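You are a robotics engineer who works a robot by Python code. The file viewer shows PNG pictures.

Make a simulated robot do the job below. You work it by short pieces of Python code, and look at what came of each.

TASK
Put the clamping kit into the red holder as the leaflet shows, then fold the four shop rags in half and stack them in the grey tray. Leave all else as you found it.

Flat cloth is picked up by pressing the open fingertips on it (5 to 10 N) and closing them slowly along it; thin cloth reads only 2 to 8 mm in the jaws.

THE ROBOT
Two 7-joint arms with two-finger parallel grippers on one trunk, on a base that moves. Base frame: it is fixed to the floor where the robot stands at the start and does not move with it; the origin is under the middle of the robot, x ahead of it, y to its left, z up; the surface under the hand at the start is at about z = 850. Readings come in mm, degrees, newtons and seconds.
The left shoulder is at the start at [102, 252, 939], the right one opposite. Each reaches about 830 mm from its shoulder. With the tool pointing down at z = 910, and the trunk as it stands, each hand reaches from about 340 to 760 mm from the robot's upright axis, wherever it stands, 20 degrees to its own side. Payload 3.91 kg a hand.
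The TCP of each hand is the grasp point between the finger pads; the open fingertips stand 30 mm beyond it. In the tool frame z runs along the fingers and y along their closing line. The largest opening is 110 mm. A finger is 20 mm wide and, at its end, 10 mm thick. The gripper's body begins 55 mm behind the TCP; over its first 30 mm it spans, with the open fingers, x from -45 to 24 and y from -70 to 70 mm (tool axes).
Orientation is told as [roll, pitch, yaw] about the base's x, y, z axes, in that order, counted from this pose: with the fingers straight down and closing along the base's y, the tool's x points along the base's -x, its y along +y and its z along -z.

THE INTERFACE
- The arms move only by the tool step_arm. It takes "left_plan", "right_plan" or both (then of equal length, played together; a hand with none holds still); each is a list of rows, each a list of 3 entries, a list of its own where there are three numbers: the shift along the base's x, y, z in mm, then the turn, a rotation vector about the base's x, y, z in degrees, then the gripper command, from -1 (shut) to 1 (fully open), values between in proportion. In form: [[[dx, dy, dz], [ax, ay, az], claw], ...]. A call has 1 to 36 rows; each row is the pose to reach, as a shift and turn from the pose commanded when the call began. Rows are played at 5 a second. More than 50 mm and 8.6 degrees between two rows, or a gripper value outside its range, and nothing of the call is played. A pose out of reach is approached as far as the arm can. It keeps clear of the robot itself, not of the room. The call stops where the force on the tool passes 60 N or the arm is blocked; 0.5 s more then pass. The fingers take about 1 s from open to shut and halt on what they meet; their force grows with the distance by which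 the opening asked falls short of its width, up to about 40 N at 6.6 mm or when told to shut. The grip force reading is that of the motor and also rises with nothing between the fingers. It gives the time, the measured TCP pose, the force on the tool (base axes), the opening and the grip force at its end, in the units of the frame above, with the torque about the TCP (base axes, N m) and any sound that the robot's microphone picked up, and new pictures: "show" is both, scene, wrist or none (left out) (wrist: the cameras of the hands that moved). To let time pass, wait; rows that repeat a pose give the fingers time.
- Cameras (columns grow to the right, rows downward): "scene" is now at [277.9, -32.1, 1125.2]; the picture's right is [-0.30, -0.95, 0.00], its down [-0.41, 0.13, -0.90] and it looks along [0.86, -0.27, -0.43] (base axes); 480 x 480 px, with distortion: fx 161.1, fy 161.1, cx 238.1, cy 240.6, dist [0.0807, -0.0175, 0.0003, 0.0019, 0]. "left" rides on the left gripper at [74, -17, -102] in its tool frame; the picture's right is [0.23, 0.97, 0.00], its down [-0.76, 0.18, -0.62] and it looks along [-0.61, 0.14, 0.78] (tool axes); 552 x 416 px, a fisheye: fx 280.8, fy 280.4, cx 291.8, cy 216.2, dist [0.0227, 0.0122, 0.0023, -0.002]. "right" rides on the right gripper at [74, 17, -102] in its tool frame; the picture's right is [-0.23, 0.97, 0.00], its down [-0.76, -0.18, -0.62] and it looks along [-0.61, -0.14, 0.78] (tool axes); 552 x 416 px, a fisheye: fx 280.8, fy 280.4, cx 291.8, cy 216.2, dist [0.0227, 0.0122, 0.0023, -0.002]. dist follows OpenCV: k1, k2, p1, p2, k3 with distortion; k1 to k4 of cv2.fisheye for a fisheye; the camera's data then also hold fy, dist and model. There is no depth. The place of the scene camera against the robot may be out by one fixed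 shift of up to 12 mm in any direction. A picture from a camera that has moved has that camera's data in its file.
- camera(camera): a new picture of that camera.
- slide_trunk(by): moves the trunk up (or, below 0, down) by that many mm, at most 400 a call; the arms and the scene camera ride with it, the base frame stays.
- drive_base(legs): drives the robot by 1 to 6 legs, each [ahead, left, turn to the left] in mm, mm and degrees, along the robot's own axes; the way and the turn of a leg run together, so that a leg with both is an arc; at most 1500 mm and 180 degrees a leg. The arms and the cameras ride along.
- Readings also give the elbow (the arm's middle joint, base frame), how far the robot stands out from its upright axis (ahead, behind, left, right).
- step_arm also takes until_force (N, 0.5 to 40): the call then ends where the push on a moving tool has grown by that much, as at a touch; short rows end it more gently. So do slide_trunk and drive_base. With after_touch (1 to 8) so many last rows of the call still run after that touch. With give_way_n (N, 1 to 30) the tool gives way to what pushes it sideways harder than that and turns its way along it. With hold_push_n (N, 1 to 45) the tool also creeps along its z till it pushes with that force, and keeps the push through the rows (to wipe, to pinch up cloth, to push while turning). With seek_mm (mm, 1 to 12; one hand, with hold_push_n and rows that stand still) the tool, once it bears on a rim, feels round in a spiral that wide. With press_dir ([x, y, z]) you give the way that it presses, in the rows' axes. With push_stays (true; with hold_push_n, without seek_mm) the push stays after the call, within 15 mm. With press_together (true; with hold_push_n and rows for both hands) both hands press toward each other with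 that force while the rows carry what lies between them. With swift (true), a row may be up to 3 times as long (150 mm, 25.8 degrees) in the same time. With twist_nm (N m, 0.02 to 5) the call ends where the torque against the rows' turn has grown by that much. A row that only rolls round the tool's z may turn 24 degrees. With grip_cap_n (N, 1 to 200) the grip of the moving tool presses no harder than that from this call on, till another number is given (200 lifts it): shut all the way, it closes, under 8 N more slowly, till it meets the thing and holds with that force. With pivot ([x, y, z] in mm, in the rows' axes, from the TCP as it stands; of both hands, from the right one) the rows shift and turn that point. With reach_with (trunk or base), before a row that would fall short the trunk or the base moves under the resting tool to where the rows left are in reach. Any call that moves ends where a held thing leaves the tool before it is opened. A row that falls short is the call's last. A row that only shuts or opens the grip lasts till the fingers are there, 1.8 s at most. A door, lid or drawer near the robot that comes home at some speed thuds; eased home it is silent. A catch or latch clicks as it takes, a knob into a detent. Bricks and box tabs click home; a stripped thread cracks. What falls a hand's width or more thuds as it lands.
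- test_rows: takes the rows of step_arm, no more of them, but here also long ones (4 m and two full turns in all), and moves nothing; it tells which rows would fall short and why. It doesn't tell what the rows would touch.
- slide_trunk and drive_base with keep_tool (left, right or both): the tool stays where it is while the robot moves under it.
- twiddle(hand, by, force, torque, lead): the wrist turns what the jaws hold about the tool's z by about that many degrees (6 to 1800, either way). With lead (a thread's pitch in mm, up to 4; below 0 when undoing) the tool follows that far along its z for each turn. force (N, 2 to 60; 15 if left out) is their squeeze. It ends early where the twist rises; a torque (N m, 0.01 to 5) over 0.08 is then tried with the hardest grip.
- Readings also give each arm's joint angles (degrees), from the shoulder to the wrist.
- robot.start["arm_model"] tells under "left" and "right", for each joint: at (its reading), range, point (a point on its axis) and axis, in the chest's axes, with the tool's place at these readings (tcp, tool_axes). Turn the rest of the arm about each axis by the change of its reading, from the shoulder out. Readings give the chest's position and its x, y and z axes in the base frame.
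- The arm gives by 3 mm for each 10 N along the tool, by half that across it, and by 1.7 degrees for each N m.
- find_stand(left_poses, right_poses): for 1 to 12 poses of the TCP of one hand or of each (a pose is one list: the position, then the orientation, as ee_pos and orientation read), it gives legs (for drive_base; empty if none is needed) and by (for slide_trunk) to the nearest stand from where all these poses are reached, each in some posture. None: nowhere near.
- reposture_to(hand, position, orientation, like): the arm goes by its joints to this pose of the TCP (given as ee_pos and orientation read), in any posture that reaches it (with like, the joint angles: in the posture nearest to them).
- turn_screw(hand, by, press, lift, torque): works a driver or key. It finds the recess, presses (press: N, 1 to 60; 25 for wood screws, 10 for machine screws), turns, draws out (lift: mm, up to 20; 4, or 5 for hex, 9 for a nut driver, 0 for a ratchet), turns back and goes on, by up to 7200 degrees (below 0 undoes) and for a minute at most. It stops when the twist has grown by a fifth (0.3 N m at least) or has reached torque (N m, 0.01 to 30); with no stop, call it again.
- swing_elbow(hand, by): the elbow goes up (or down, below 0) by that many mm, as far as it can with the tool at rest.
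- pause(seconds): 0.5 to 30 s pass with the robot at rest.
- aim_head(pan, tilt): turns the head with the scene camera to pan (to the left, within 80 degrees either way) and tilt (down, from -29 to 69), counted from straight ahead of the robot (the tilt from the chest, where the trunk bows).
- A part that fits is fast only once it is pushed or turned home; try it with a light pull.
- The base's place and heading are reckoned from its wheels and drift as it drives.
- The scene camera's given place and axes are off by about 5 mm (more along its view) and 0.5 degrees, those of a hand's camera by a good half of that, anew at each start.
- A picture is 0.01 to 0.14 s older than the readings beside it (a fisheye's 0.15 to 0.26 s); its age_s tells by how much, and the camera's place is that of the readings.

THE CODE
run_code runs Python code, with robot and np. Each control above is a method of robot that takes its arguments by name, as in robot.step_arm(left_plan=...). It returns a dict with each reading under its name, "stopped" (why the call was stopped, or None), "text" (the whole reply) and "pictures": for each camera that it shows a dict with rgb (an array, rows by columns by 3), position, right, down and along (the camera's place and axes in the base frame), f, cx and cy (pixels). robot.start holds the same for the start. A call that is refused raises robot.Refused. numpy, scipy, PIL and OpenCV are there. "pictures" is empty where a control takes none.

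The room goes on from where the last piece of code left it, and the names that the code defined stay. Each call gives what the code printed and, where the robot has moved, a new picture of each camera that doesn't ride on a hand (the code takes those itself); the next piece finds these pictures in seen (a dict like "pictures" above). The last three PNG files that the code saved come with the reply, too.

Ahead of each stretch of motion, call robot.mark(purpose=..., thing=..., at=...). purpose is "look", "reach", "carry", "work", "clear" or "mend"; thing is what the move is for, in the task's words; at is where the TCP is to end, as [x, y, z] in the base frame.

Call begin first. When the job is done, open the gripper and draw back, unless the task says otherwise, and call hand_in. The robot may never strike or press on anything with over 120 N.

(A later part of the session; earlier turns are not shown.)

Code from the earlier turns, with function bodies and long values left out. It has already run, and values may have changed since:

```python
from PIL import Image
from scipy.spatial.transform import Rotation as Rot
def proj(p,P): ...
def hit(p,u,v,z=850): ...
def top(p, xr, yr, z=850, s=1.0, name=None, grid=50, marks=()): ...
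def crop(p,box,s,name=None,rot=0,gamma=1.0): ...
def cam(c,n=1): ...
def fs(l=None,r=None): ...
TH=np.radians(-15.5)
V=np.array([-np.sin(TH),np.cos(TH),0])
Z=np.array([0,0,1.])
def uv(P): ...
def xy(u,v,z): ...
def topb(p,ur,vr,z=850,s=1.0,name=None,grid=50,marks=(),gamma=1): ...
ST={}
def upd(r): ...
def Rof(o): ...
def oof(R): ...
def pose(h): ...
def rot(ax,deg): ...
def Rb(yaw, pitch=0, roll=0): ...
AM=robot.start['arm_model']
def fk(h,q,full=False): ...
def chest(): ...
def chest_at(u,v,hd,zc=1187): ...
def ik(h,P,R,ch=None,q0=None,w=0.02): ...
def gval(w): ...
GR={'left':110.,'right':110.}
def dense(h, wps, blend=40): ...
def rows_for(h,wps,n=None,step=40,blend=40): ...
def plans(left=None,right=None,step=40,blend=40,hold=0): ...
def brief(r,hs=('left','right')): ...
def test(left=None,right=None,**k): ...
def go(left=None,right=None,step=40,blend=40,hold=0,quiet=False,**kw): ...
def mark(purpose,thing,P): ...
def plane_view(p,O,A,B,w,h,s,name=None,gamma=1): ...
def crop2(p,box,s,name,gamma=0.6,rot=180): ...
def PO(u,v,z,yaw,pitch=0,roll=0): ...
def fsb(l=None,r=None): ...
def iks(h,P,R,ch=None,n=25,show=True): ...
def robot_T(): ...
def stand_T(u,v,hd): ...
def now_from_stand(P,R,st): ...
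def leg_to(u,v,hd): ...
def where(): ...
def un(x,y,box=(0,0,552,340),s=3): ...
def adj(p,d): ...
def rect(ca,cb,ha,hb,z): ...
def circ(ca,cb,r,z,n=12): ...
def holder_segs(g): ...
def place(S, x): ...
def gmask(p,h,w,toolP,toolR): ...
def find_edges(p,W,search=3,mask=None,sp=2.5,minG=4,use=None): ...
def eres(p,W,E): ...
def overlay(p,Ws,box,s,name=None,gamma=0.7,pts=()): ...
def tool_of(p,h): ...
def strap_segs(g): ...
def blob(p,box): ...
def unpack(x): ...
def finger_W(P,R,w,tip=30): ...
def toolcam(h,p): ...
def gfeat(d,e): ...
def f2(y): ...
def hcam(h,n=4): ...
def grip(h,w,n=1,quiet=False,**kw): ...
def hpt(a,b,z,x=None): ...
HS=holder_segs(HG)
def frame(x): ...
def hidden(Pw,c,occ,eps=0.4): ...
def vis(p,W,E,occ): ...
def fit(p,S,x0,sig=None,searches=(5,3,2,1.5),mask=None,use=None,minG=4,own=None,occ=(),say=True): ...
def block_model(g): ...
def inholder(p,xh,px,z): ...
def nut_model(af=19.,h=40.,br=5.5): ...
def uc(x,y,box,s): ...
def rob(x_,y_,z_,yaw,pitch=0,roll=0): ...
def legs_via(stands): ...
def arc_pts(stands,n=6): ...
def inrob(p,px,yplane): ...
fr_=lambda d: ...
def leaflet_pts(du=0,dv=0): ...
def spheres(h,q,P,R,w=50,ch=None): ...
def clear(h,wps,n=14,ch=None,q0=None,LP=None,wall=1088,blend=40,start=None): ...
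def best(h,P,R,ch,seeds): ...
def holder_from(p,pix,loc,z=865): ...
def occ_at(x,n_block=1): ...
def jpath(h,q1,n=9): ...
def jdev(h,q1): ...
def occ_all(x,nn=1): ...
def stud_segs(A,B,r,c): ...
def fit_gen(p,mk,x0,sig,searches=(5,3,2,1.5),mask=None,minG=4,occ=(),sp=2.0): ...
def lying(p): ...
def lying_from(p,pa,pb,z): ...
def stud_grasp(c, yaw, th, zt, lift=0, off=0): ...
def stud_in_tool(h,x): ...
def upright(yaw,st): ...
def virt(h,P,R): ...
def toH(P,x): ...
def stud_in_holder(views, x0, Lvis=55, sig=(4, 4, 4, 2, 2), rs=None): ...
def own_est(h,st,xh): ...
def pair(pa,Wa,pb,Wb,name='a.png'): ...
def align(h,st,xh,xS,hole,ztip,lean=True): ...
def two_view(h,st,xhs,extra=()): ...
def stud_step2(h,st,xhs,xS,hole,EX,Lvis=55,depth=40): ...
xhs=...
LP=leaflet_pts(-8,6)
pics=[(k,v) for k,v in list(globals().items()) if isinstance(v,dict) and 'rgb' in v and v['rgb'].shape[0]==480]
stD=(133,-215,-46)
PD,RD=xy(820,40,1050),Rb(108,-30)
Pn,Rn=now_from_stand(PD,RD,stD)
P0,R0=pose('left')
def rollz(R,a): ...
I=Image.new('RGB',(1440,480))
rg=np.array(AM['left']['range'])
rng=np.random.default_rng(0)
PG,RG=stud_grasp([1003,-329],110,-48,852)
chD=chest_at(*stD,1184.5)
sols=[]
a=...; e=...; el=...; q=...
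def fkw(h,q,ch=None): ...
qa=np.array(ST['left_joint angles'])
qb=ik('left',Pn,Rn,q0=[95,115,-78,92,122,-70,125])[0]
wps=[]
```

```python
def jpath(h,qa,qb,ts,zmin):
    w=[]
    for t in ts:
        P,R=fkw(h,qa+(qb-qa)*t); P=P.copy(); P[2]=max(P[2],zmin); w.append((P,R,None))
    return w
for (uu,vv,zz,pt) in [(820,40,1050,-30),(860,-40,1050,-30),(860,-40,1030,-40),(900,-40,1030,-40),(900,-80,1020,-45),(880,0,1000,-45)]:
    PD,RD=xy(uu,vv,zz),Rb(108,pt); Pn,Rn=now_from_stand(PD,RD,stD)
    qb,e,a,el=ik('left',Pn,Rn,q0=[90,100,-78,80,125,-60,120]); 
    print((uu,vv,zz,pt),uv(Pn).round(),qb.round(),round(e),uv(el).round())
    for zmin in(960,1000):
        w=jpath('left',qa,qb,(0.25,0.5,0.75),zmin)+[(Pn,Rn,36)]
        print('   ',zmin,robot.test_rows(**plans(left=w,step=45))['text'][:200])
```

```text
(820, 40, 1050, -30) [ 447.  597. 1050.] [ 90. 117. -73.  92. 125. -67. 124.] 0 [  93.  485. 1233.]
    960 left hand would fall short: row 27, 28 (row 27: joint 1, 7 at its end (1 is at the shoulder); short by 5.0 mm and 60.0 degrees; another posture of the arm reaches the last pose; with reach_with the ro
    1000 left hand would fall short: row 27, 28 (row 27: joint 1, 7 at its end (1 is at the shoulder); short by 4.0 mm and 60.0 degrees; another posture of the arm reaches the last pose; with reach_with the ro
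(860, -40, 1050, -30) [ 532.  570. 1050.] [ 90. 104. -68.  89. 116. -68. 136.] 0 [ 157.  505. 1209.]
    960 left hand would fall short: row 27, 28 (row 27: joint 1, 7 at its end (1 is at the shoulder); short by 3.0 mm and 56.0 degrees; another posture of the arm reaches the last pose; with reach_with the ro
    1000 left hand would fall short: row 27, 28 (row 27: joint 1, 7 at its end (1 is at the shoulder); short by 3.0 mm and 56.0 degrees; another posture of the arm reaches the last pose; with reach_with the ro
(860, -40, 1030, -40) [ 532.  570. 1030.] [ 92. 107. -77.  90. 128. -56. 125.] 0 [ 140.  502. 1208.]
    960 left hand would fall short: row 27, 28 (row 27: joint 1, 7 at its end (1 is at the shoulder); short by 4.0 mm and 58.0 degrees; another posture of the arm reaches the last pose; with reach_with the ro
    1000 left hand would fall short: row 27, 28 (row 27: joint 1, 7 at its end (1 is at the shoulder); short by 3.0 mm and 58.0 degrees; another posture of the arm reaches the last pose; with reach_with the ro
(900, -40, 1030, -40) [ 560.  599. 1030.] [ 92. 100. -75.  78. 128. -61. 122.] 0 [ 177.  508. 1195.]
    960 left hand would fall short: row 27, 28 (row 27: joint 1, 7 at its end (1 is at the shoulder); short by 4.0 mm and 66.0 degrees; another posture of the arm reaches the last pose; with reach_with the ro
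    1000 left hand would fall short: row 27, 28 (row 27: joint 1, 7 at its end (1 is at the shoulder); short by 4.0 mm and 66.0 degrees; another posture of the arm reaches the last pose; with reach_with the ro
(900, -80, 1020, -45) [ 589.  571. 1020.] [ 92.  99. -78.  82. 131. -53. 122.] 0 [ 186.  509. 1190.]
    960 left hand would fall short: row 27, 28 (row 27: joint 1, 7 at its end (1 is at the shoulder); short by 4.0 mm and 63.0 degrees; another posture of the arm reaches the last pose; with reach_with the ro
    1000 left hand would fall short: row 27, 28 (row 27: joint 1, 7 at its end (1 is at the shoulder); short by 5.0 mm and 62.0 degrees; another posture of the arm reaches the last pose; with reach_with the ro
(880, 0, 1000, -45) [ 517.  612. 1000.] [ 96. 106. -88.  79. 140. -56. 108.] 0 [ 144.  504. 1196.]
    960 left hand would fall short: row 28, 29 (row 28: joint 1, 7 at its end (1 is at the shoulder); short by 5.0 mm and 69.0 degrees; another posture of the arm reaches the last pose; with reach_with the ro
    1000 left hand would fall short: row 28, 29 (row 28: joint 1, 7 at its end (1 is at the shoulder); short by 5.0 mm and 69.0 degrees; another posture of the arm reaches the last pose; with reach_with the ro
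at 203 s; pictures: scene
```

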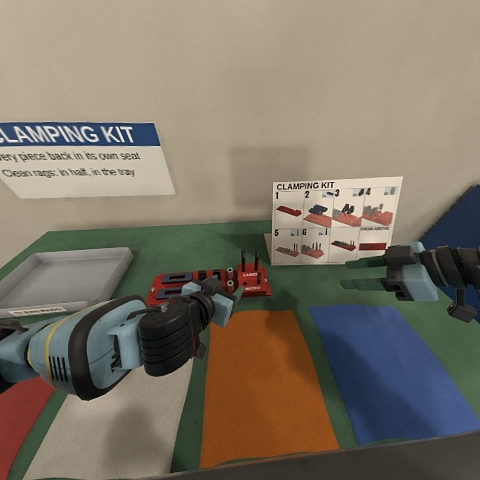

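```python
def rows_for(h,wps,n=None,step=40,blend=40):
    at,L=dense(h,wps,blend); P0,R0_=pose(h)
    need=max(2,int(np.ceil(L/step))+2) if L>step*0.5 else 2
    if n is None: n=need
    if n=='need': return need
    w=np.ones(n)
    if n>=4: w[0]=0.5;w[-1]=0.3;w[-2]=0.7
    ss=np.cumsum(w)/w.sum()*L; rows=[]; prev=np.zeros(3)
    for s in ss:
        p,R,g=at(s); rv=np.degrees(Rot.from_matrix(R@R0_.T).as_rotvec()); a=np.linalg.norm(rv)
        if a>1:
            alt=rv*(a-360)/a
            if np.linalg.norm(alt-prev)<np.linalg.norm(rv-prev): rv=alt
        prev=rv; rows.append([(p-P0).tolist(),rv.tolist(),gval(g)])
    return rows
for (uu,vv,zz,pt) in [(820,40,1050,-30),(860,-40,1050,-30),(900,-40,1030,-40)]:
    PD,RD=xy(uu,vv,zz),Rb(108,pt); Pn,Rn=now_from_stand(PD,RD,stD)
    qb,e,a,el=ik('left',Pn,Rn,q0=[90,100,-78,80,125,-60,120]); 
    w=jpath('left',qa,qb,(0.25,0.5,0.75),1000)+[(Pn,Rn,36)]
    print((uu,vv,zz,pt),robot.test_rows(**plans(left=w,step=45))['text'][:200])
# approach from D, by model
PD,RD=xy(880,-40,1040),Rb(110,-40)
PG,RG=stud_grasp([1003,-329],110,-48,852)
clear('left',[(PG-RG[:,2]*110+[0,0,10],RG,36),(PG,RG,36)],n=10,ch=chD,q0=[92,100,-75,78,128,-61,122],LP=LP,start=(PD,RD))
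```

```text
(820, 40, 1050, -30) every row is in reach
(860, -40, 1050, -30) every row is in reach
(900, -40, 1030, -40) every row is in reach
[ 880.  -40. 1040.] err 0 leaf 172 hand0 wall 151 tab 204 elb [ 552.  189. 1203.] [ 92. 104. -74.  85. 126. -59. 127.]
[ 895.  -73. 1027.] err 0 leaf 143 hand0 wall 139 tab 189 elb [ 572.  172. 1194.] [ 91.  99. -74.  83. 125. -55. 129.]
[ 910. -106. 1014.] err 0 leaf 118 hand0 wall 126 tab 175 elb [ 592.  153. 1183.] [ 91.  94. -75.  81. 124. -53. 130.]
[ 925. -139. 1001.] err 0 leaf 102 hand0 wall 114 tab 161 elb [ 611.  131. 1171.] [ 91.  89. -75.  77. 123. -50. 131.]
[ 940. -172.  988.] err 0 leaf 96 hand1 wall 101 tab 146 elb [ 628.  106. 1159.] [ 91.  83. -75.  73. 122. -48. 131.]
[ 955. -205.  975.] err 0 leaf 76 hand8 wall 87 tab 132 elb [ 643.   78. 1147.] [ 91.  77. -75.  68. 122. -47. 130.]
[ 969. -236.  958.] err 0 leaf 66 hand8 wall 74 tab 113 elb [ 655.   47. 1133.] [ 90.  71. -75.  61. 123. -45. 128.]
[ 979. -264.  934.] err 0 leaf 66 hand0 wall 63 tab 89 elb [ 664.   13. 1118.] [ 89.  65. -74.  54. 124. -45. 125.]
[ 988. -289.  907.] err 0 leaf 53 hand0 wall 54 tab 62 elb [ 669.  -26. 1101.] [ 88.  57. -73.  44. 125. -45. 120.]
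[ 998. -314.  879.] err 0 leaf 35 fore wall 45 tab 34 elb [ 668.  -82. 1084.] [ 88.  47. -71.  28. 127. -48. 112.]
at 203 s; pictures: scene
```

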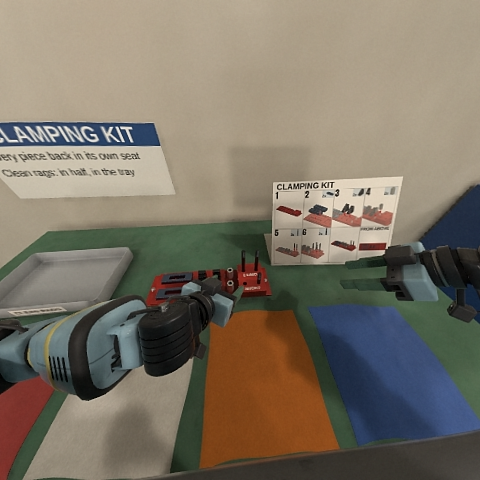

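```python
PD,RD=xy(860,-20,1050),Rb(110,-38); Pn,Rn=now_from_stand(PD,RD,stD)
qb=ik('left',Pn,Rn,q0=[90,100,-78,80,125,-60,120])[0]
w=[(P0+[0,0,30]+V*25,R0,None)]+jpath('left',qa,qb,(0.25,0.5,0.75),1005)+[(Pn,Rn,36)]
o=robot.test_rows(**plans(left=w,step=46)); print(o['text'], len(plans(left=w,step=46)['left_plan']))
if 'every row' in o['text']:
    mark('reach','short stud behind the leaflet',PG)
    r=go(left=w,step=46)
    where()
```

```text
every row is in reach 29
t 209.3 stopped: None
  left uvz [ 517.47  583.93 1050.1 ] ori [0.0, 37.8, 141.1] F [ 1.89  2.18 -0.9 ] w 37.2 gf 0.0 q [73.3, 111.6, -63.6, 89.0, 135.5, -55.0, 122.9] elb [ 137.71  494.69 1249.2 ]
  > left joints allow a turn about the tool's z of: [300.0, -60.0]
robot u,v [156.3  -76.41] hd 0.3 chest z 1184.1 out [450.0, 280.0, 760.0, 650.0]
at 209 s; pictures: scene
```

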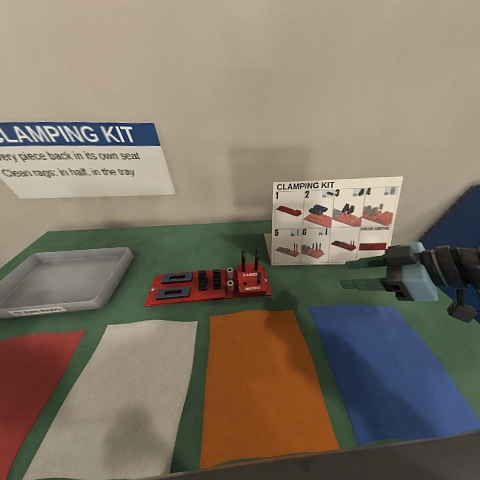

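```python
S34=cam('scene',6)
r=upd(robot.drive_base(legs=legs_via([stD]))); brief(r); where()
r=upd(robot.aim_head(pan=35,tilt=35))
pl=hcam('left',4); crop(pl,(0,0,552,416),2,'a.png',rot=180,gamma=0.8)
```

```text
t 211.9 stopped: None
  left uvz [ 859.85  -16.   1050.1 ] ori [-0.1, 37.7, 95.0] F [ 2.79  0.05 -0.8 ] w 37.2 gf 0.1 q [73.3, 111.6, -63.6, 89.1, 135.4, -55.0, 122.9] elb [ 531.1   195.02 1249.  ]
  right uvz [ 199.53 -711.25 1019.5 ] ori [0.2, -45.0, -11.2] F [ 0.28 -0.65 -3.1 ] w 58.6 gf 0.1 q [120.8, 93.0, -102.7, 134.7, 95.3, -42.7, -12.2] elb [-239.12 -672.35 1172.  ]
robot u,v [ 130.62 -217.3 ] hd -45.5 chest z 1184.1 out [450.0, 280.0, 760.0, 650.0]
at 213 s; pictures: scene, a.png
```

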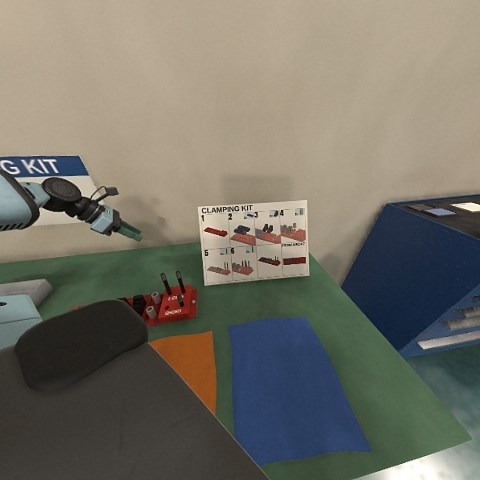

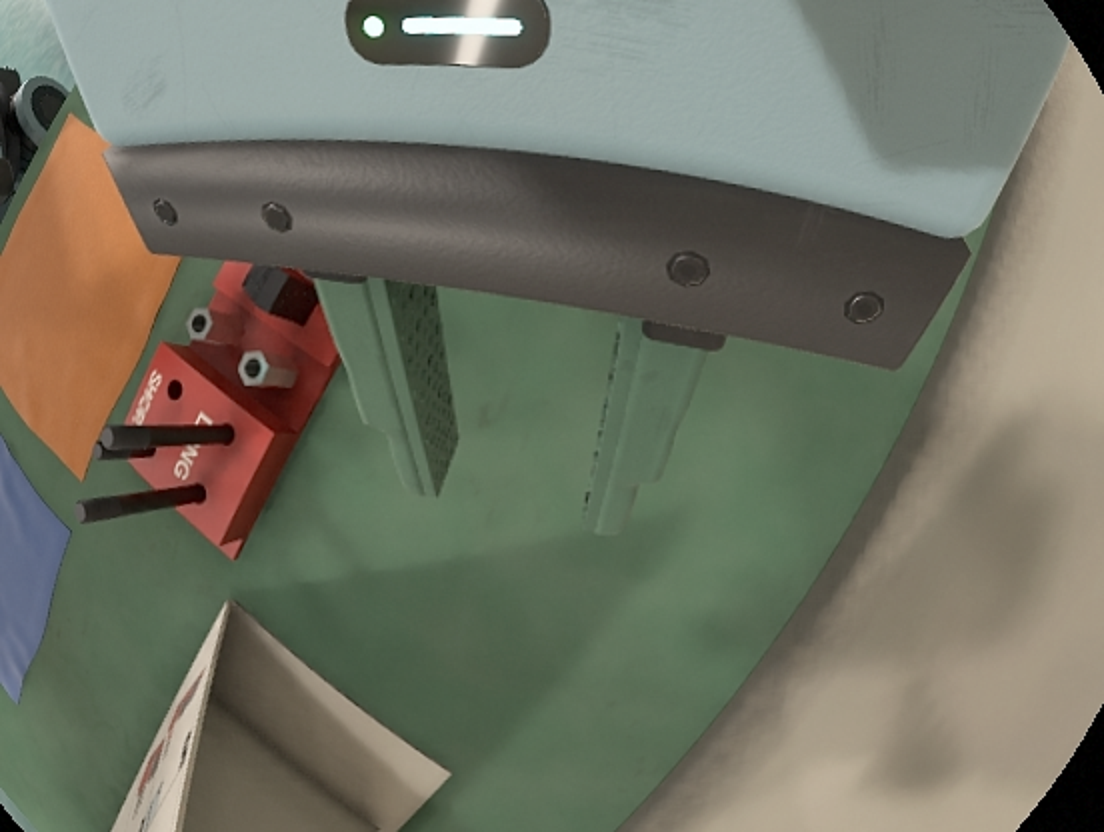

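```python
fb=(0,0,552,416)
for nm,(x,y) in dict(frontleft=(230,600),backleft=(452,774),edge1=(620,830),edge2=(850,520),edge3=(950,340)).items():
    print(nm,uv(hit(pl,*un(x,y,fb,2),853)))
print(proj(pl,xy(1000,-345,858)))
def vcam(h,P,R):
    p=hcam(h,1); Pt,Rt=pose(h); M=R@Rt.T; q=dict(p)
    q['position']=P+M@(np.array(p['position'])-Pt)
    for k in('right','down','along'): q[k]=M@np.array(p[k])
    return q
for off in(200,150,110,70,40):
    P=PG-RG[:,2]*off+[0,0,0]; q=vcam('left',P,RG); print(off,uv(P).round(),proj(q,np.array([xy(1008,-311,858),xy(995,-381,858)])).round())
S35=cam('scene',4); topb(S35,(500,1100),(-740,100),852,1.3,'b.png',grid=50)
```

```text
frontleft [ 723.01 -256.82  853.  ]
backleft [ 921.35 -266.46  853.  ]
edge1 [1040.63 -239.98  853.  ]
edge2 [1037.45   16.84  853.  ]
edge3 [1043.43  148.01  853.  ]
[[305.58 -29.47]]
200 [ 947. -175. 1013.] [[277. 103.]
 [314.  70.]]
150 [ 960. -210.  979.] [[276. 117.]
 [318.  78.]]
110 [ 970. -238.  953.] [[274. 132.]
 [322.  85.]]
70 [ 980. -266.  926.] [[271. 151.]
 [328.  95.]]
40 [ 988. -286.  906.] [[269. 171.]
 [333. 105.]]
at 213 s; pictures: b.png
```

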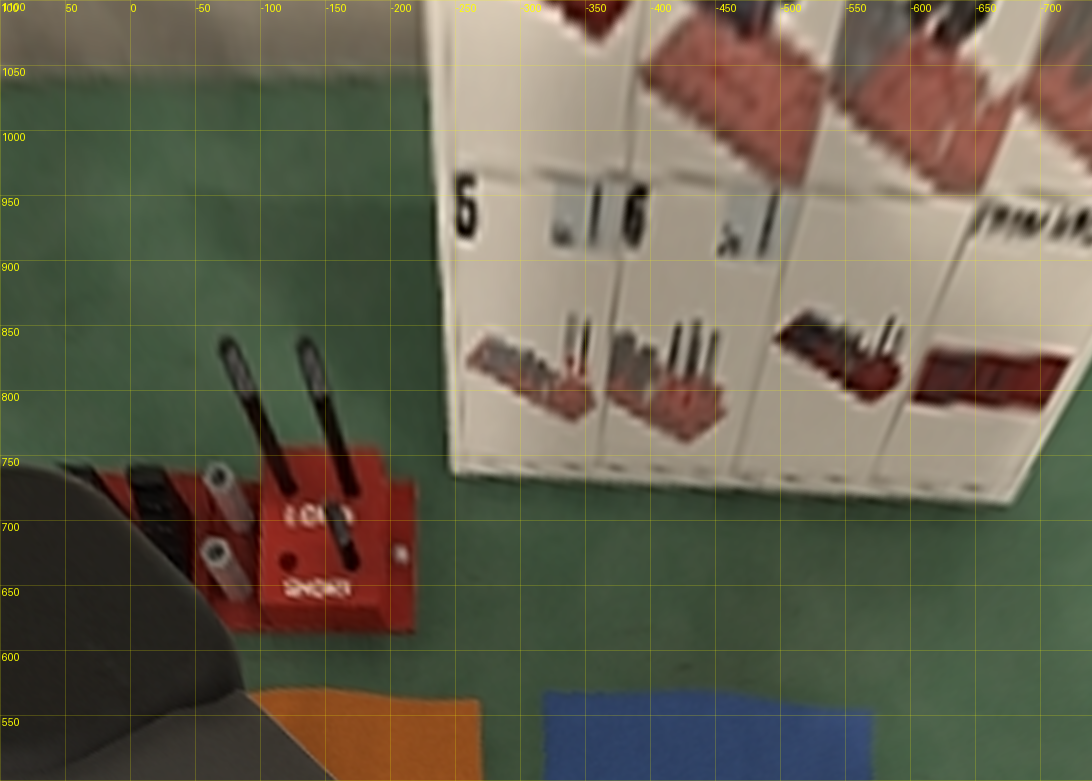

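```python
LP=leaflet_pts(-13,-4)
PG,RG=stud_grasp([997,-338],110,-48,852)
P1=PG-RG[:,2]*150
clear('left',[(P1,RG,36),(PG,RG,36)],n=8,LP=LP)
test(left=[(P1,RG,36),(PG,RG,36)])
mark('reach','short stud behind the leaflet',PG)
r=go(left=[(P1,RG,36)],step=32,hold=2)
pl=hcam('left',6); crop(pl,(0,0,552,416),2,'a.png',rot=180,gamma=0.7)
S36=cam('scene',2); crop(S36,(0,120,360,400),3,'b.png')
```

```text
[ 860.  -16. 1050.] err 0 leaf 212 hand0 wall 180 tab 217 elb [ 532.  195. 1249.] [ 73. 112. -64.  89. 135. -55. 123.]
[ 882.  -64. 1034.] err 0 leaf 167 hand0 wall 159 tab 197 elb [ 562.  178. 1225.] [ 72. 104. -60.  87. 131. -52. 127.]
[ 904. -111. 1017.] err 0 leaf 129 hand0 wall 138 tab 178 elb [ 590.  155. 1196.] [ 72.  96. -58.  84. 126. -50. 131.]
[ 926. -159. 1000.] err 0 leaf 105 hand0 wall 116 tab 159 elb [ 616.  126. 1164.] [ 74.  87. -57.  79. 120. -49. 134.]
[ 947. -205.  982.] err 0 leaf 82 hand8 wall 95 tab 138 elb [ 638.   89. 1136.] [ 77.  79. -57.  72. 116. -48. 134.]
[ 964. -247.  952.] err 0 leaf 68 hand8 wall 79 tab 107 elb [ 654.   47. 1112.] [ 79.  70. -58.  64. 113. -47. 132.]
[ 978. -285.  916.] err 0 leaf 58 hand0 wall 65 tab 71 elb [ 664.   -2. 1089.] [ 80.  60. -59.  53. 112. -46. 128.]
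[ 992. -323.  879.] err 0 leaf 43 fore wall 51 tab 34 elb [ 668.  -69. 1071.] [ 83.  48. -58.  36. 113. -48. 120.]
every row is in reach
t 216.4 stopped: None
  left uvz [ 953.9 -217.8  979.3] ori [0.1, 47.7, 94.4] F [ 3.22  0.37 -0.8 ] w 37.2 gf 0.0 q [74.2, 75.1, -51.4, 69.5, 113.0, -50.0, 134.3] elb [ 643.18   75.63 1123.9 ]
  > left joints allow a turn about the tool's z of: [310.0, -40.0]
at 216 s; pictures: scene, a.png, b.png
```

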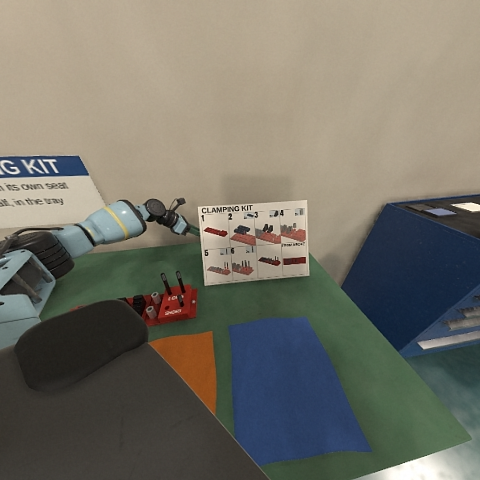

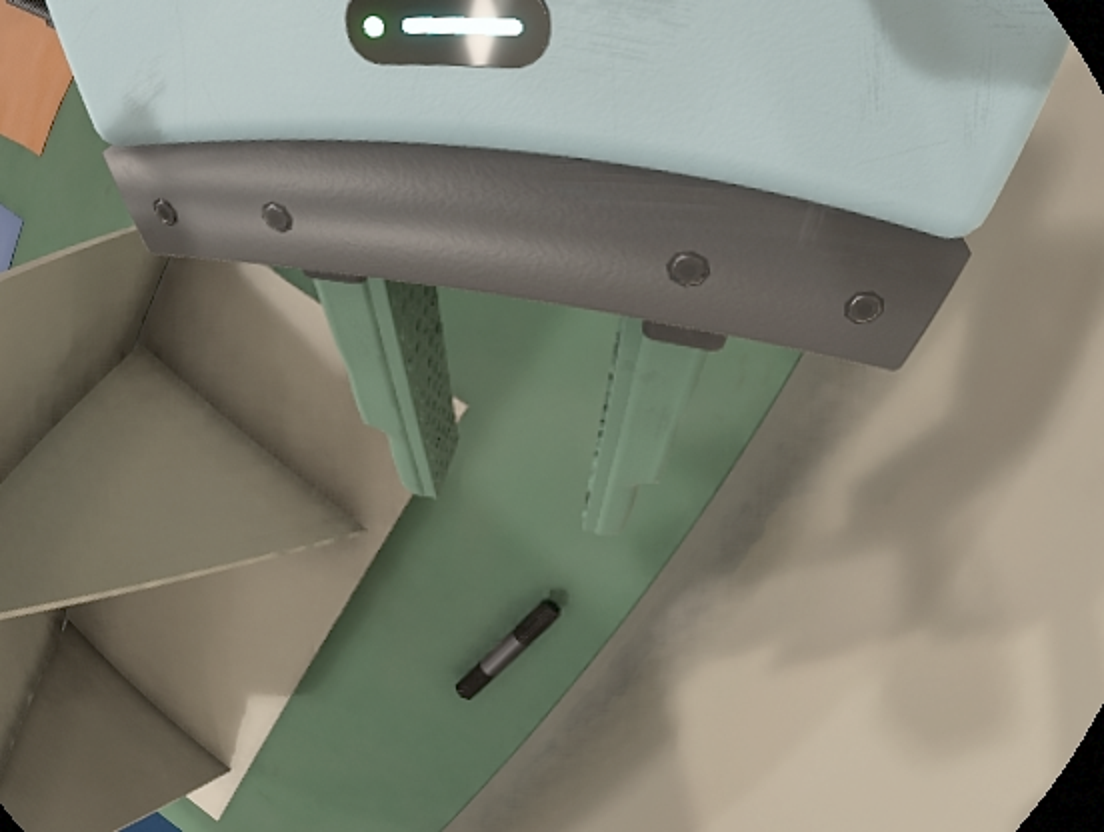

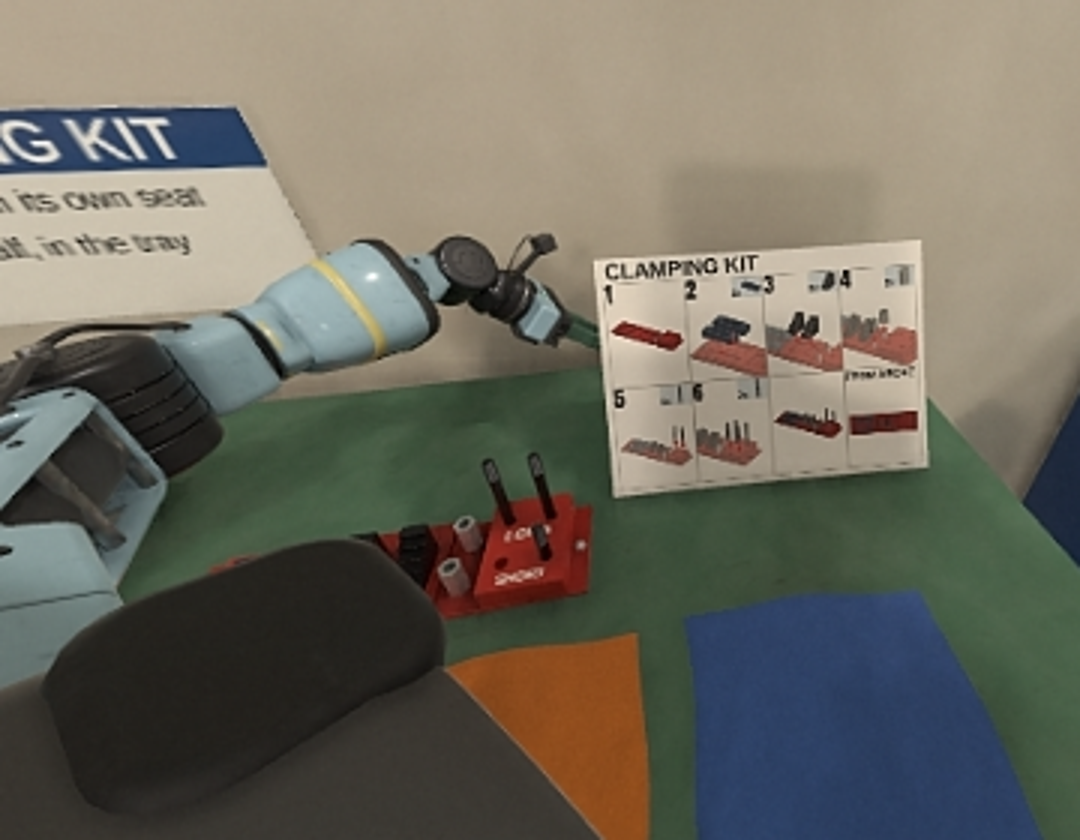

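```python
x0=lying_from(pl,un(553,605,fb,2),un(462,692,fb,2),858); print(x0)
x0[4]=75; x0[3]=(x0[3]+360)%180
xs=fit_gen(pl,lying(pl),x0,[4,4,0.01,4,3,0.3])
xs2=fit_gen(pl,lying(pl),xs,[4,4,6,4,0.01,0.2])
overlay(pl,[lying(pl)(xs)],(255,50,340,135),9,'a.png')
for nm,(x,y) in dict(backleft=(468,407),gusset=(365,530),gus2=(230,770),backright=(218,820),edge1=(445,830),edge2=(700,505),edge3=(800,355)).items():
    print(nm,uv(hit(pl,*un(x,y,fb,2),853)))
```

```text
[ 997.47 -361.1   858.    -99.38   78.89    5.8 ]
  fit [ 997.96 -361.11  858.     80.54   76.57    5.96] n 65 ends [4, 4] inl 64 med 0.08
  fit [ 997.94 -361.03  858.11   80.54   76.57    5.97] n 65 ends [4, 4] inl 65 med 0.06
backleft [ 920.61 -257.99  853.  ]
gusset [ 902.37 -344.62  853.  ]
gus2 [ 882.75 -615.18  853.  ]
backright [ 887.89 -705.03  853.  ]
edge1 [1038.27 -528.15  853.  ]
edge2 [1036.81 -242.87  853.  ]
edge3 [1039.85 -160.86  853.  ]
at 216 s; pictures: a.png
```

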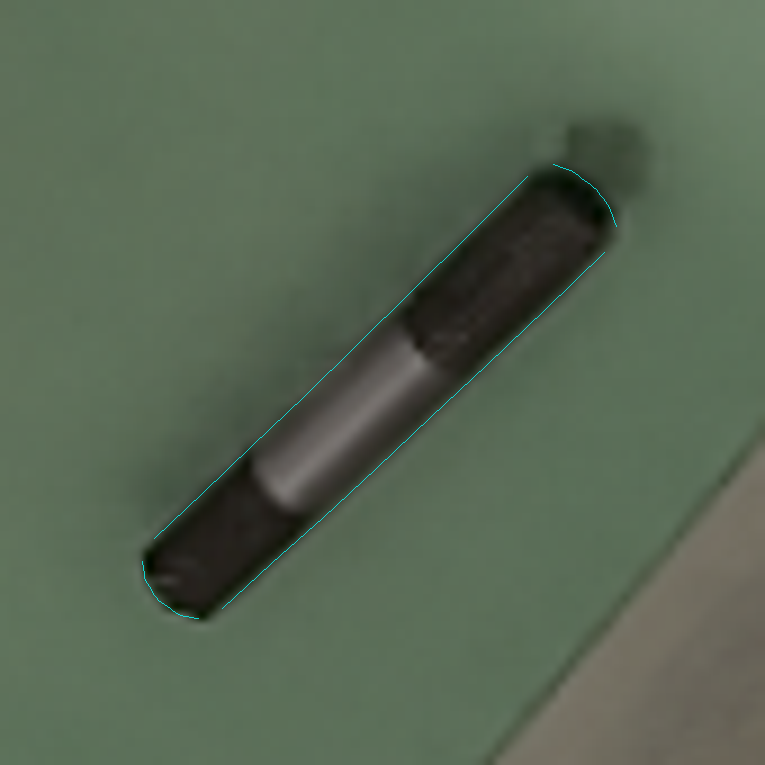

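```python
LP=leaflet_pts(-13,0)
xhD=fit(hcam('left',1),HS,xhs['left'],say=False) if False else None
tops=np.array([[688,-130,z] for z in(984,960)]+[[688,-175,z] for z in(984,960)],float)
def evalp(P,R,q0,w=36):
    q,e,a,el=ik('left',P,R,None,q0); S=spheres('left',q,P,R,w)
    dl=min((np.linalg.norm(LP-uv(c),axis=1).min()-r_,nm) for c,r_,nm in S); dw=min(1085-uv(c)[0]-r_ for c,r_,nm in S)
    c,C=chest(); pts=[C@p_+c for p_ in fk('left',q,True)[2]]
    S2=S+[(pts[3]+(pts[1]-pts[3])*t,65,'up') for t in(0,.15,.3)]+[(pts[3]+(pts[5]-pts[3])*t,60,'f') for t in(.1,.2)]
    ds=min(np.linalg.norm(tops-uv(c),axis=1).min()-r_-6 for c,r_,nm in S2)
    return f'err {e:.0f} leaf {dl[0]:.0f} {dl[1]} wall {dw:.0f} studs {ds:.0f} elb {uv(el).round()} q {q.round()}'
for az in(95,100,105,110,115):
    for th in(-42,-48):
        P,R=stud_grasp([1001,-342],az,th,852)
        print(az,th,evalp(P,R,ST['left_joint angles']),'|',evalp(P,R,[90,60,-90,50,140,-45,110]))
        print('      ',robot.test_rows(**plans(left=[(P,R,36)]))['text'][:150])
print(ST['chest position'],ST['trunk travel left (down, up)'])
```

```text
95 -42 err 13 leaf 13 fore wall 21 studs 41 elb [ 669. -141. 1097.] q [ 93.  38. -59.  11. 111. -62.  99.] | err 13 leaf 13 fore wall 21 studs 42 elb [ 669. -141. 1097.] q [ 96.  38. -85.  11. 136. -61.  97.]
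       left hand would fall short: row 5, 6 (row 5: the arm is stretched; short by 22.0 mm and 2.0 degrees; the last pose is in reach with the trunk moved by
95 -48 err 13 leaf 26 fore wall 21 studs 32 elb [ 668. -133. 1089.] q [ 91.  38. -57.  11. 117. -62.  94.] | err 13 leaf 26 fore wall 21 studs 32 elb [ 668. -133. 1089.] q [ 94.  39. -83.  11. 143. -60.  92.]
       left hand would fall short: row 5, 6 (row 5: the arm is stretched; short by 21.0 mm and 2.0 degrees; the last pose is in reach with the trunk moved by
100 -42 err 7 leaf 11 fore wall 27 studs 41 elb [ 668. -142. 1096.] q [ 93.  37. -58.  11. 109. -61. 103.] | err 7 leaf 11 fore wall 27 studs 41 elb [ 668. -142. 1096.] q [ 96.  38. -87.  11. 137. -59. 101.]
       left hand would fall short: row 5, 6 (row 5: the arm is stretched; short by 9.0 mm and 1.0 degrees; the last pose is in reach with the trunk moved by 
100 -48 err 6 leaf 25 fore wall 29 studs 31 elb [ 668. -134. 1088.] q [ 90.  38. -53.  11. 113. -60.  98.] | err 6 leaf 25 fore wall 29 studs 31 elb [ 668. -134. 1089.] q [ 94.  39. -85.  11. 144. -58.  96.]
       left hand would fall short: row 5, 6 (row 5: the arm is stretched; short by 6.0 mm and 0.0 degrees; the last pose is in reach with the trunk moved by 
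105 -42 err 2 leaf 9 fore wall 34 studs 40 elb [ 668. -143. 1096.] q [ 93.  37. -57.  11. 107. -59. 107.] | err 2 leaf 9 fore wall 34 studs 40 elb [ 668. -143. 1096.] q [ 96.  38. -89.  11. 139. -57. 105.]
       left hand would fall short: row 6 (row 6: the arm is stretched; short by 4.0 mm and 0.0 degrees; the last pose is in reach with the trunk moved by -50
105 -48 err 0 leaf 24 fore wall 36 studs 28 elb [ 668. -131. 1086.] q [ 90.  38. -52.  13. 112. -58. 102.] | err 0 leaf 23 fore wall 36 studs 31 elb [ 668. -132. 1088.] q [ 94.  39. -85.  12. 144. -56. 100.]
       every row is in reach
110 -42 err 0 leaf 17 fore wall 42 studs 28 elb [ 670. -101. 1082.] q [ 88.  44. -58.  28. 105. -53. 122.] | err 0 leaf 17 fore wall 42 studs 47 elb [ 676. -101. 1105.] q [ 97.  45. -93.  28. 136. -47. 117.]
       every row is in reach
110 -48 err 0 leaf 33 fore wall 44 studs 19 elb [ 667.  -82. 1069.] q [ 83.  46. -54.  32. 110. -49. 118.] | err 0 leaf 33 fore wall 44 studs 41 elb [ 675.  -81. 1097.] q [ 93.  48. -88.  32. 141. -43. 112.]
       every row is in reach
115 -42 err 0 leaf 19 fore wall 49 studs 28 elb [ 670.  -79. 1078.] q [ 86.  47. -60.  37. 101. -48. 134.] | err 0 leaf 18 fore wall 49 studs 55 elb [ 679.  -81. 1113.] q [ 98.  49. -97.  37. 133. -40. 127.]
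       every row is in reach
115 -48 err 0 leaf 34 fore wall 49 studs 22 elb [ 666.  -61. 1067.] q [ 81.  49. -56.  41. 106. -43. 129.] | err 0 leaf 33 fore wall 49 studs 50 elb [ 677.  -63. 1104.] q [ 95.  52. -92.  41. 138. -35. 121.]
       every row is in reach
[87.9, -273.3, 1184.1] [-436.0, 78.0]
at 216 s; pictures: scene
```

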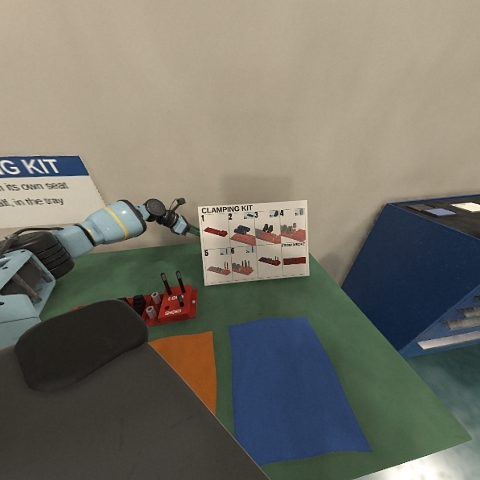

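```python
PG,RG=stud_grasp([1001.3,-341],110,-50,852)
mark('reach','short stud behind the leaflet',PG)
r=upd(robot.swing_elbow(hand='left',by=60)); brief(r,['left'])
print(evalp(PG,RG,ST['left_joint angles']))
P2=PG+[0,0,22]-rot(Z,np.degrees(TH)+110)[:,0]*-10
print(uv(PG),uv(P2))
r=go(left=[(P2,RG,36)],step=22,hold=2)
print(evalp(PG,RG,ST['left_joint angles']))
pl=hcam('left',6); crop(pl,(0,0,552,416),2,'a.png',rot=180,gamma=0.7)
S36=cam('scene',2); crop(S36,(0,150,300,380),4,'b.png')
```

```text
t 218.7 stopped: None
  left uvz [ 953.75 -217.64  978.5 ] ori [0.3, 48.0, 94.8] F [ 3.17  0.15 -1.  ] w 37.2 gf 0.0 q [122.5, 76.7, -116.1, 69.9, 137.7, -39.3, 124.2] elb [ 650.47   71.43 1180.  ]
err 0 leaf 38 fore wall 44 studs 46 elb [ 677.  -78. 1104.] q [  97.   49. -100.   33.  155.  -40.  106.]
[ 995.82 -325.96  878.33] [ 992.4  -316.56  900.33]
t 221.1 stopped: None
  left uvz [ 992.22 -317.07  900.7 ] ori [-0.4, 49.9, 94.1] F [ 3.07  0.54 -0.7 ] w 37.2 gf 0.0 q [95.1, 54.2, -90.0, 41.3, 141.0, -39.9, 113.7] elb [ 676.69  -48.94 1111.  ]
  > left joints allow a turn about the tool's z of: [290.0, -60.0]
err 0 leaf 38 fore wall 44 studs 39 elb [ 674.  -77. 1094.] q [ 92.  49. -88.  32. 144. -42. 109.]
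at 221 s; pictures: scene, a.png, b.png
```

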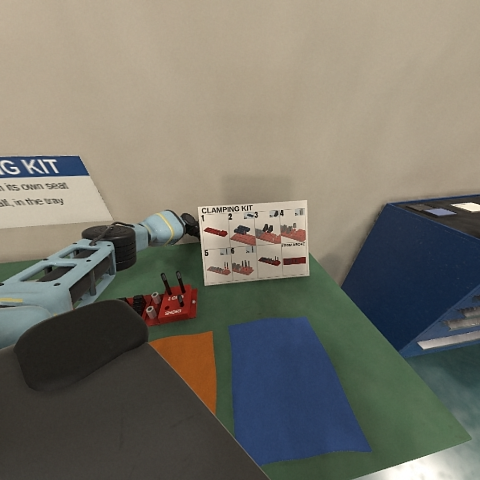

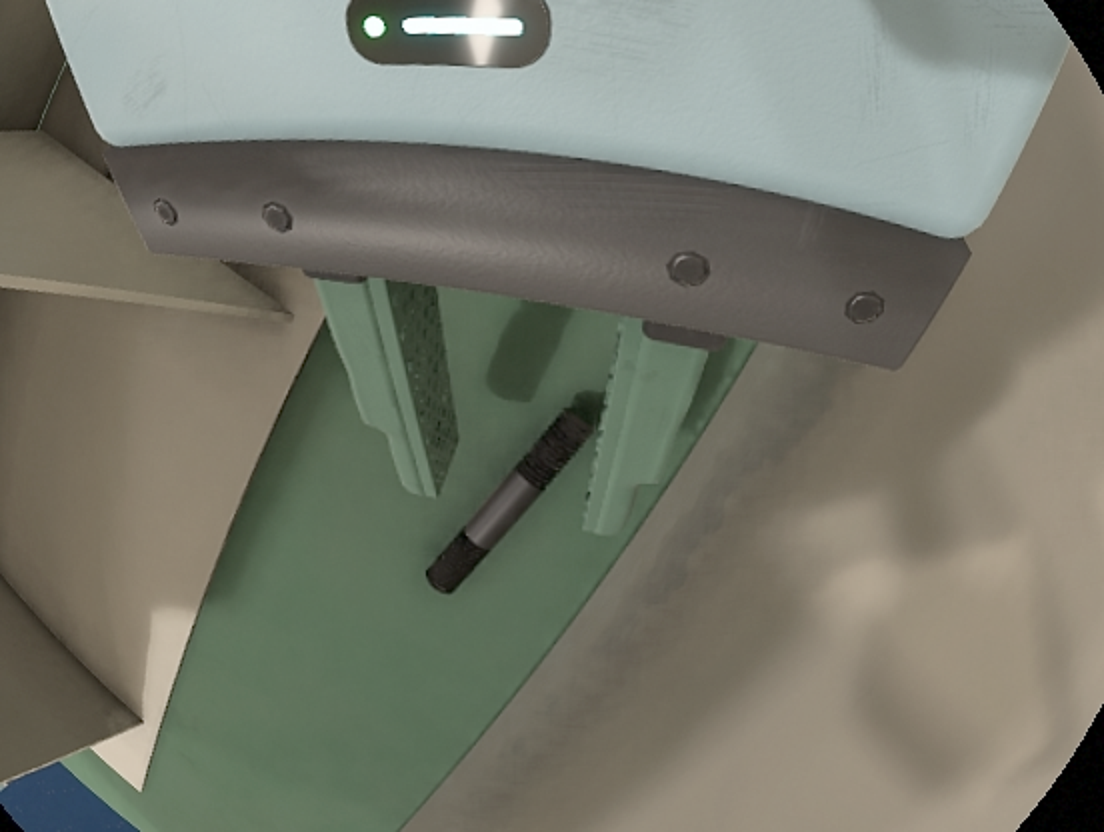

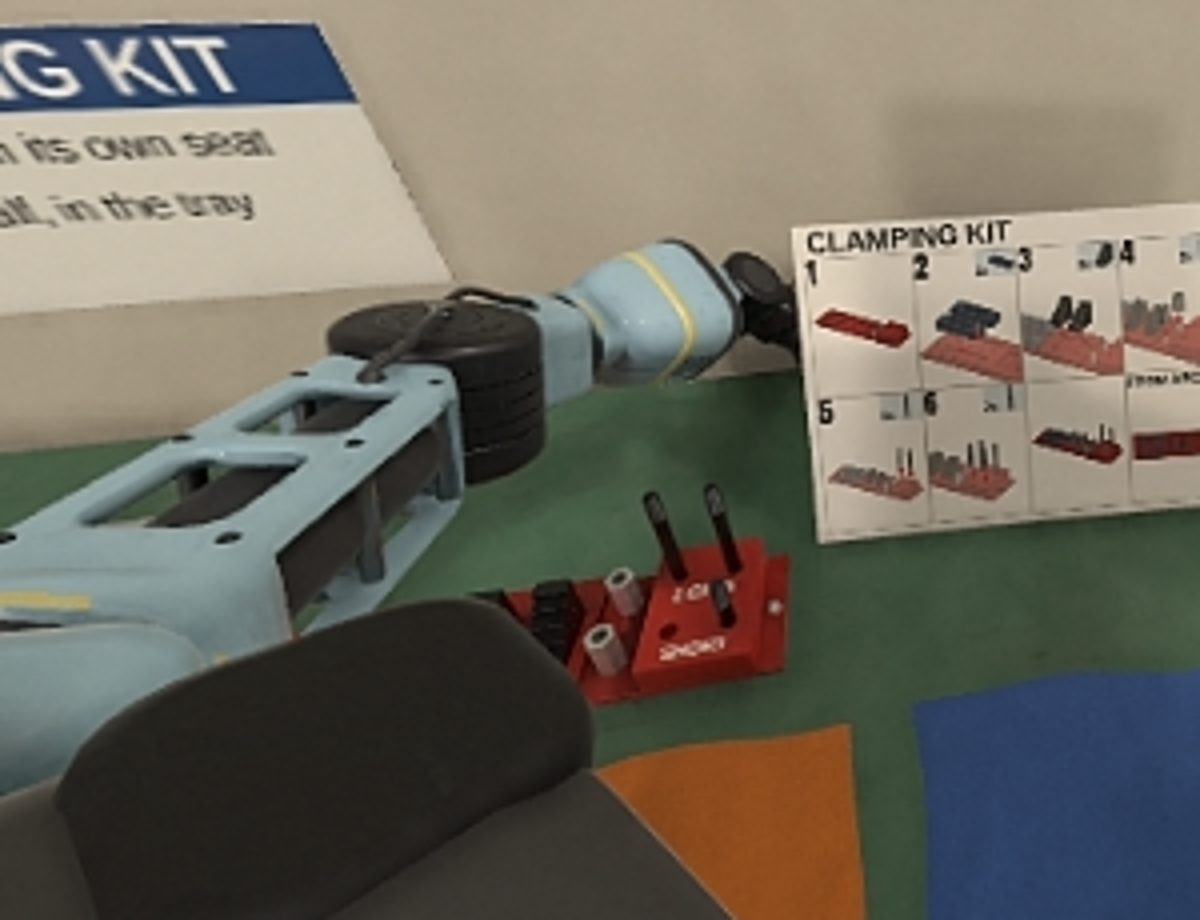

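```python
xs=fit_gen(pl,lying(pl),xs,[5,5,0.01,4,2,0.2],searches=(8,5,3,2,1.5))
f=np.array([np.cos(np.radians(xs[3])),np.sin(np.radians(xs[3]))]); c=xs[:2]+f*(37.5-18); print(c)
if np.linalg.norm(c-[1001.3,-341])<6:
    PG,RG=stud_grasp(c,109,-50,852)
    mark('reach','short stud behind the leaflet',PG)
    r=go(left=[(PG+[0,0,7],RG,36),(PG+[0,0,-6],RG,36)],step=5,blend=3,until_force=3)
    Pt,Rt=pose('left'); print('tip z',(Pt+Rt@np.array([-9.2,0,30]))[2])
    pl=hcam('left',4); crop(pl,(0,0,552,416),2,'a.png',rot=180,gamma=0.7)
```

```text
fit [ 999.67 -358.48  858.     80.59   75.11    5.86] n 110 ends [6, 5] inl 102 med 0.12
[1002.86 -339.24]
t 223.1 stopped: stopped in row 8 (left hand): the force on the tool changed by as much as was asked; the commanded pose now lies on the row's line, as far along as the tool got
  left uvz [ 997.34 -323.54  883.4 ] ori [0.2, 49.8, 93.9] F [ 3.17  0.15 -0.9 ] w 37.2 gf 0.1 q [92.7, 48.7, -86.8, 31.2, 142.8, -43.9, 108.5] elb [ 674.44  -78.62 1096.1 ]
  > left joints allow a turn about the tool's z of: [280.0, -70.0]
  > stopped in row 8 (left hand): the force on the tool changed by as much as was asked; the commanded pose now lies on the row's line, as far along as the tool got
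tip z 857.0094638753162
at 223 s; pictures: scene, a.png
```

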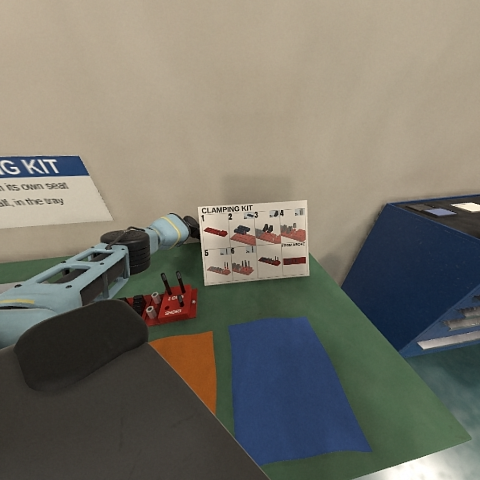

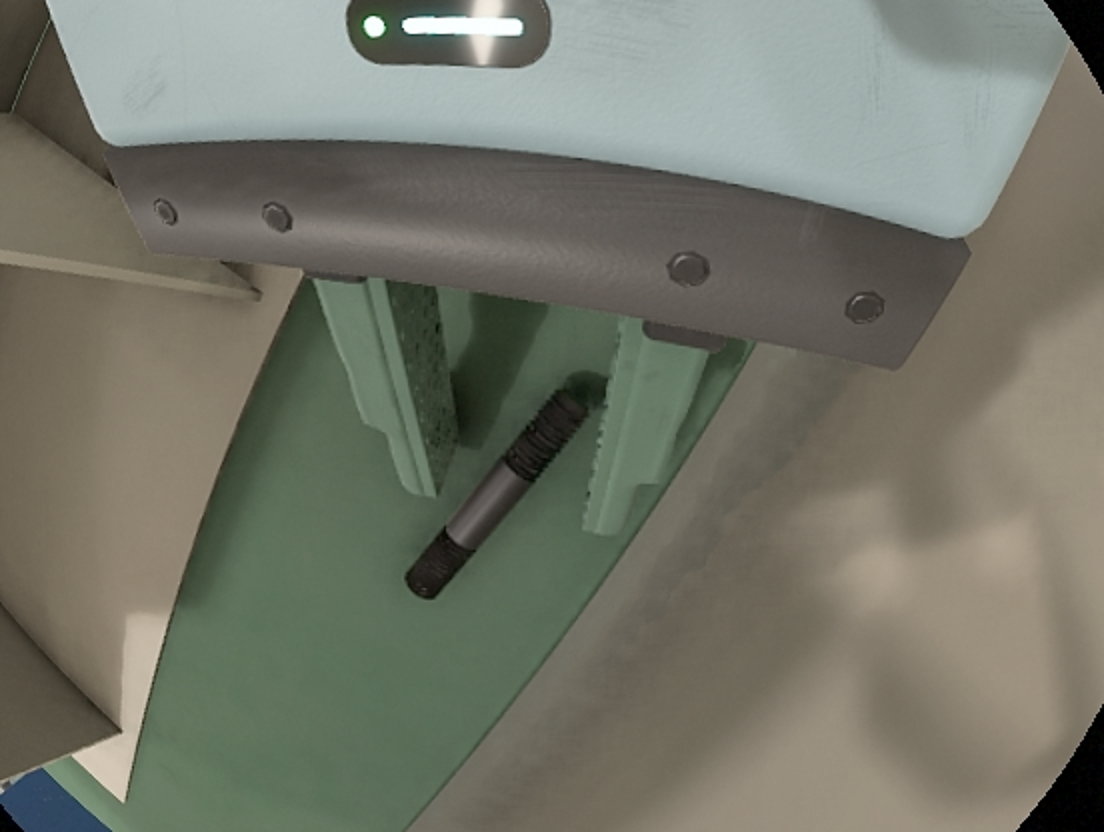

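```python
xs3=fit_gen(pl,lying(pl),np.r_[xs[:4],75,5.85],[5,5,6,4,0.01,0.2],searches=(8,5,3,2,1.5))
xs4=fit_gen(pl,lying(pl),np.r_[xs[:4],75,5.85],[5,5,0.01,4,5,0.2],searches=(8,5,3,2,1.5))
tip=Pt+Rt@np.array([-9.2,0,30]); print(uv(tip), ST['left_ft_force'], ST['left_moment'])
print(r['text'])
overlay(pl,[lying(pl)(xs3)],(230,100,370,250),6,'a.png',pts=[Pt+Rt@np.array([-9.2,s*18.6,30]) for s in(1,-1)])
```

```text
fit [ 999.8  -357.06  860.02   80.69   75.      5.8 ] n 121 ends [6, 4] inl 114 med 0.18
  fit [ 999.72 -358.02  858.     80.68   76.05    5.88] n 122 ends [6, 4] inl 114 med 0.2
[1002.87 -339.59  857.01] [3.1, -0.7, -0.9] [-0.03, 0.28, -0.31]
t: 223.1
left_ee_pos: [874.6, -578.3, 883.4]
left_orientation: [0.2, 49.8, 93.9]
left_ft_force: [3.1, -0.7, -0.9]
left_moment: [-0.03, 0.28, -0.31]
left_grip_width: 37.2
left_finger_force: 0.1
left_joint angles: [92.7, 48.7, -86.8, 31.2, 142.8, -43.9, 108.5]
left_elbow: [628.9, -256.0, 1096.1]
right_ee_pos: [1.6, -738.8, 1019.5]
right_orientation: [0.2, -45.0, -11.2]
right_ft_force: [0.0, -0.7, -3.3]
right_moment: [0.02, -0.29, 0.05]
right_grip_width: 58.6
right_finger_force: 0.0
right_joint angles: [120.8, 93.0, -102.8, 134.6, 95.2, -42.7, -12.2]
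right_elbow: [-410.1, -584.1, 1172.0]
left joints allow a turn about the tool's z of: [280.0, -70.0]
trunk travel left (down, up): [-436.0, 78.0]
robot x, y, heading: [67.6, -244.4, -61.0]
stands out: [720.0, 280.0, 660.0, 650.0]
chest position: [87.5, -273.2, 1184.2]
chest axes: [[0.4464, -0.8081, -0.3844], [0.8753, 0.4835, 0.0001], [0.1858, -0.3365, 0.9232]]
head pan, tilt: [35.1, 35.0]
stopped in row 8 (left hand): the force on the tool changed by as much as was asked; the commanded pose now lies on the row's line, as far along as the tool got
at 223 s; pictures: a.png
```

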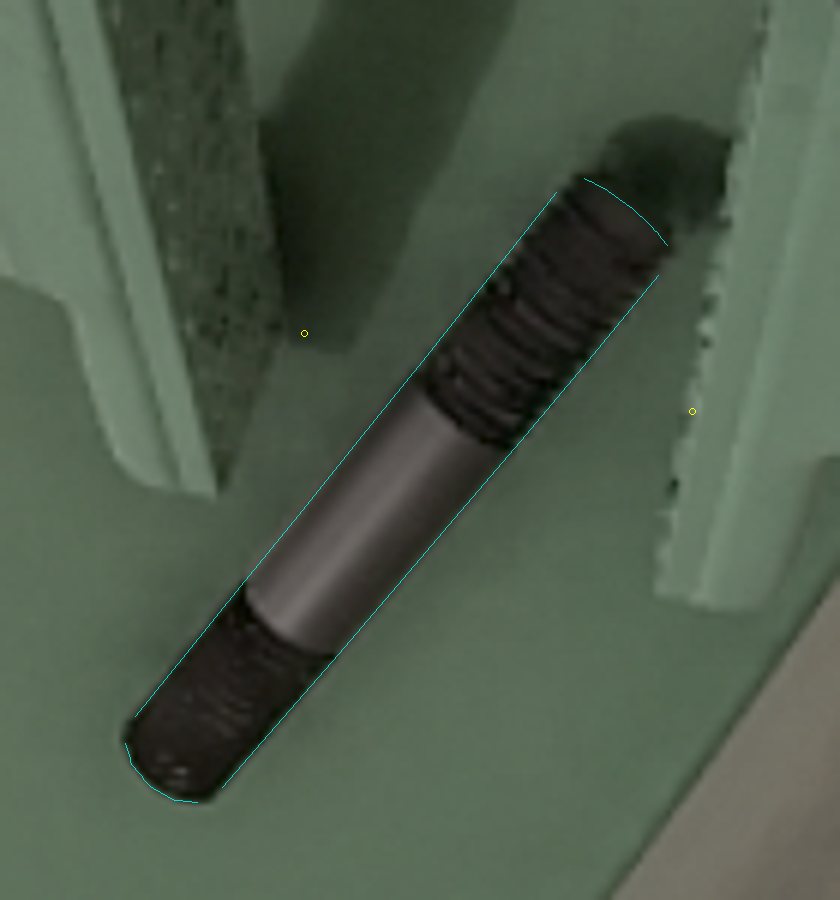

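```python
Pt,Rt=pose('left')
r=go(left=[(Pt+[0,0,-2.5],Rt,30)],step=5,quiet=True)
print(uv(r['left_ee_pos']),uv(r['left_ft_force']))
r=upd(robot.step_arm(left_plan=[[[0,0,0],[0,0,0],gval(w)] for w in(24,18,13,0,0)])); GR['left']=0; brief(r,['left'])
pl=hcam('left',6); crop(pl,(200,80,400,260),5,'a.png',rot=180,gamma=0.7)
```

```text
[ 997.1  -323.81  883.3 ] [1.79 0.29 2.8 ]
t 225.5 stopped: None
  left uvz [ 997.19 -323.37  883.2 ] ori [0.5, 50.3, 93.8] F [0.94 1.09 4.9 ] w 10.6 gf 36.8 q [92.2, 47.9, -85.8, 29.3, 143.5, -45.2, 107.0] elb [ 673.72  -82.77 1093.  ]
  > left joints allow a turn about the tool's z of: [280.0, -70.0]
at 226 s; pictures: scene, a.png
```

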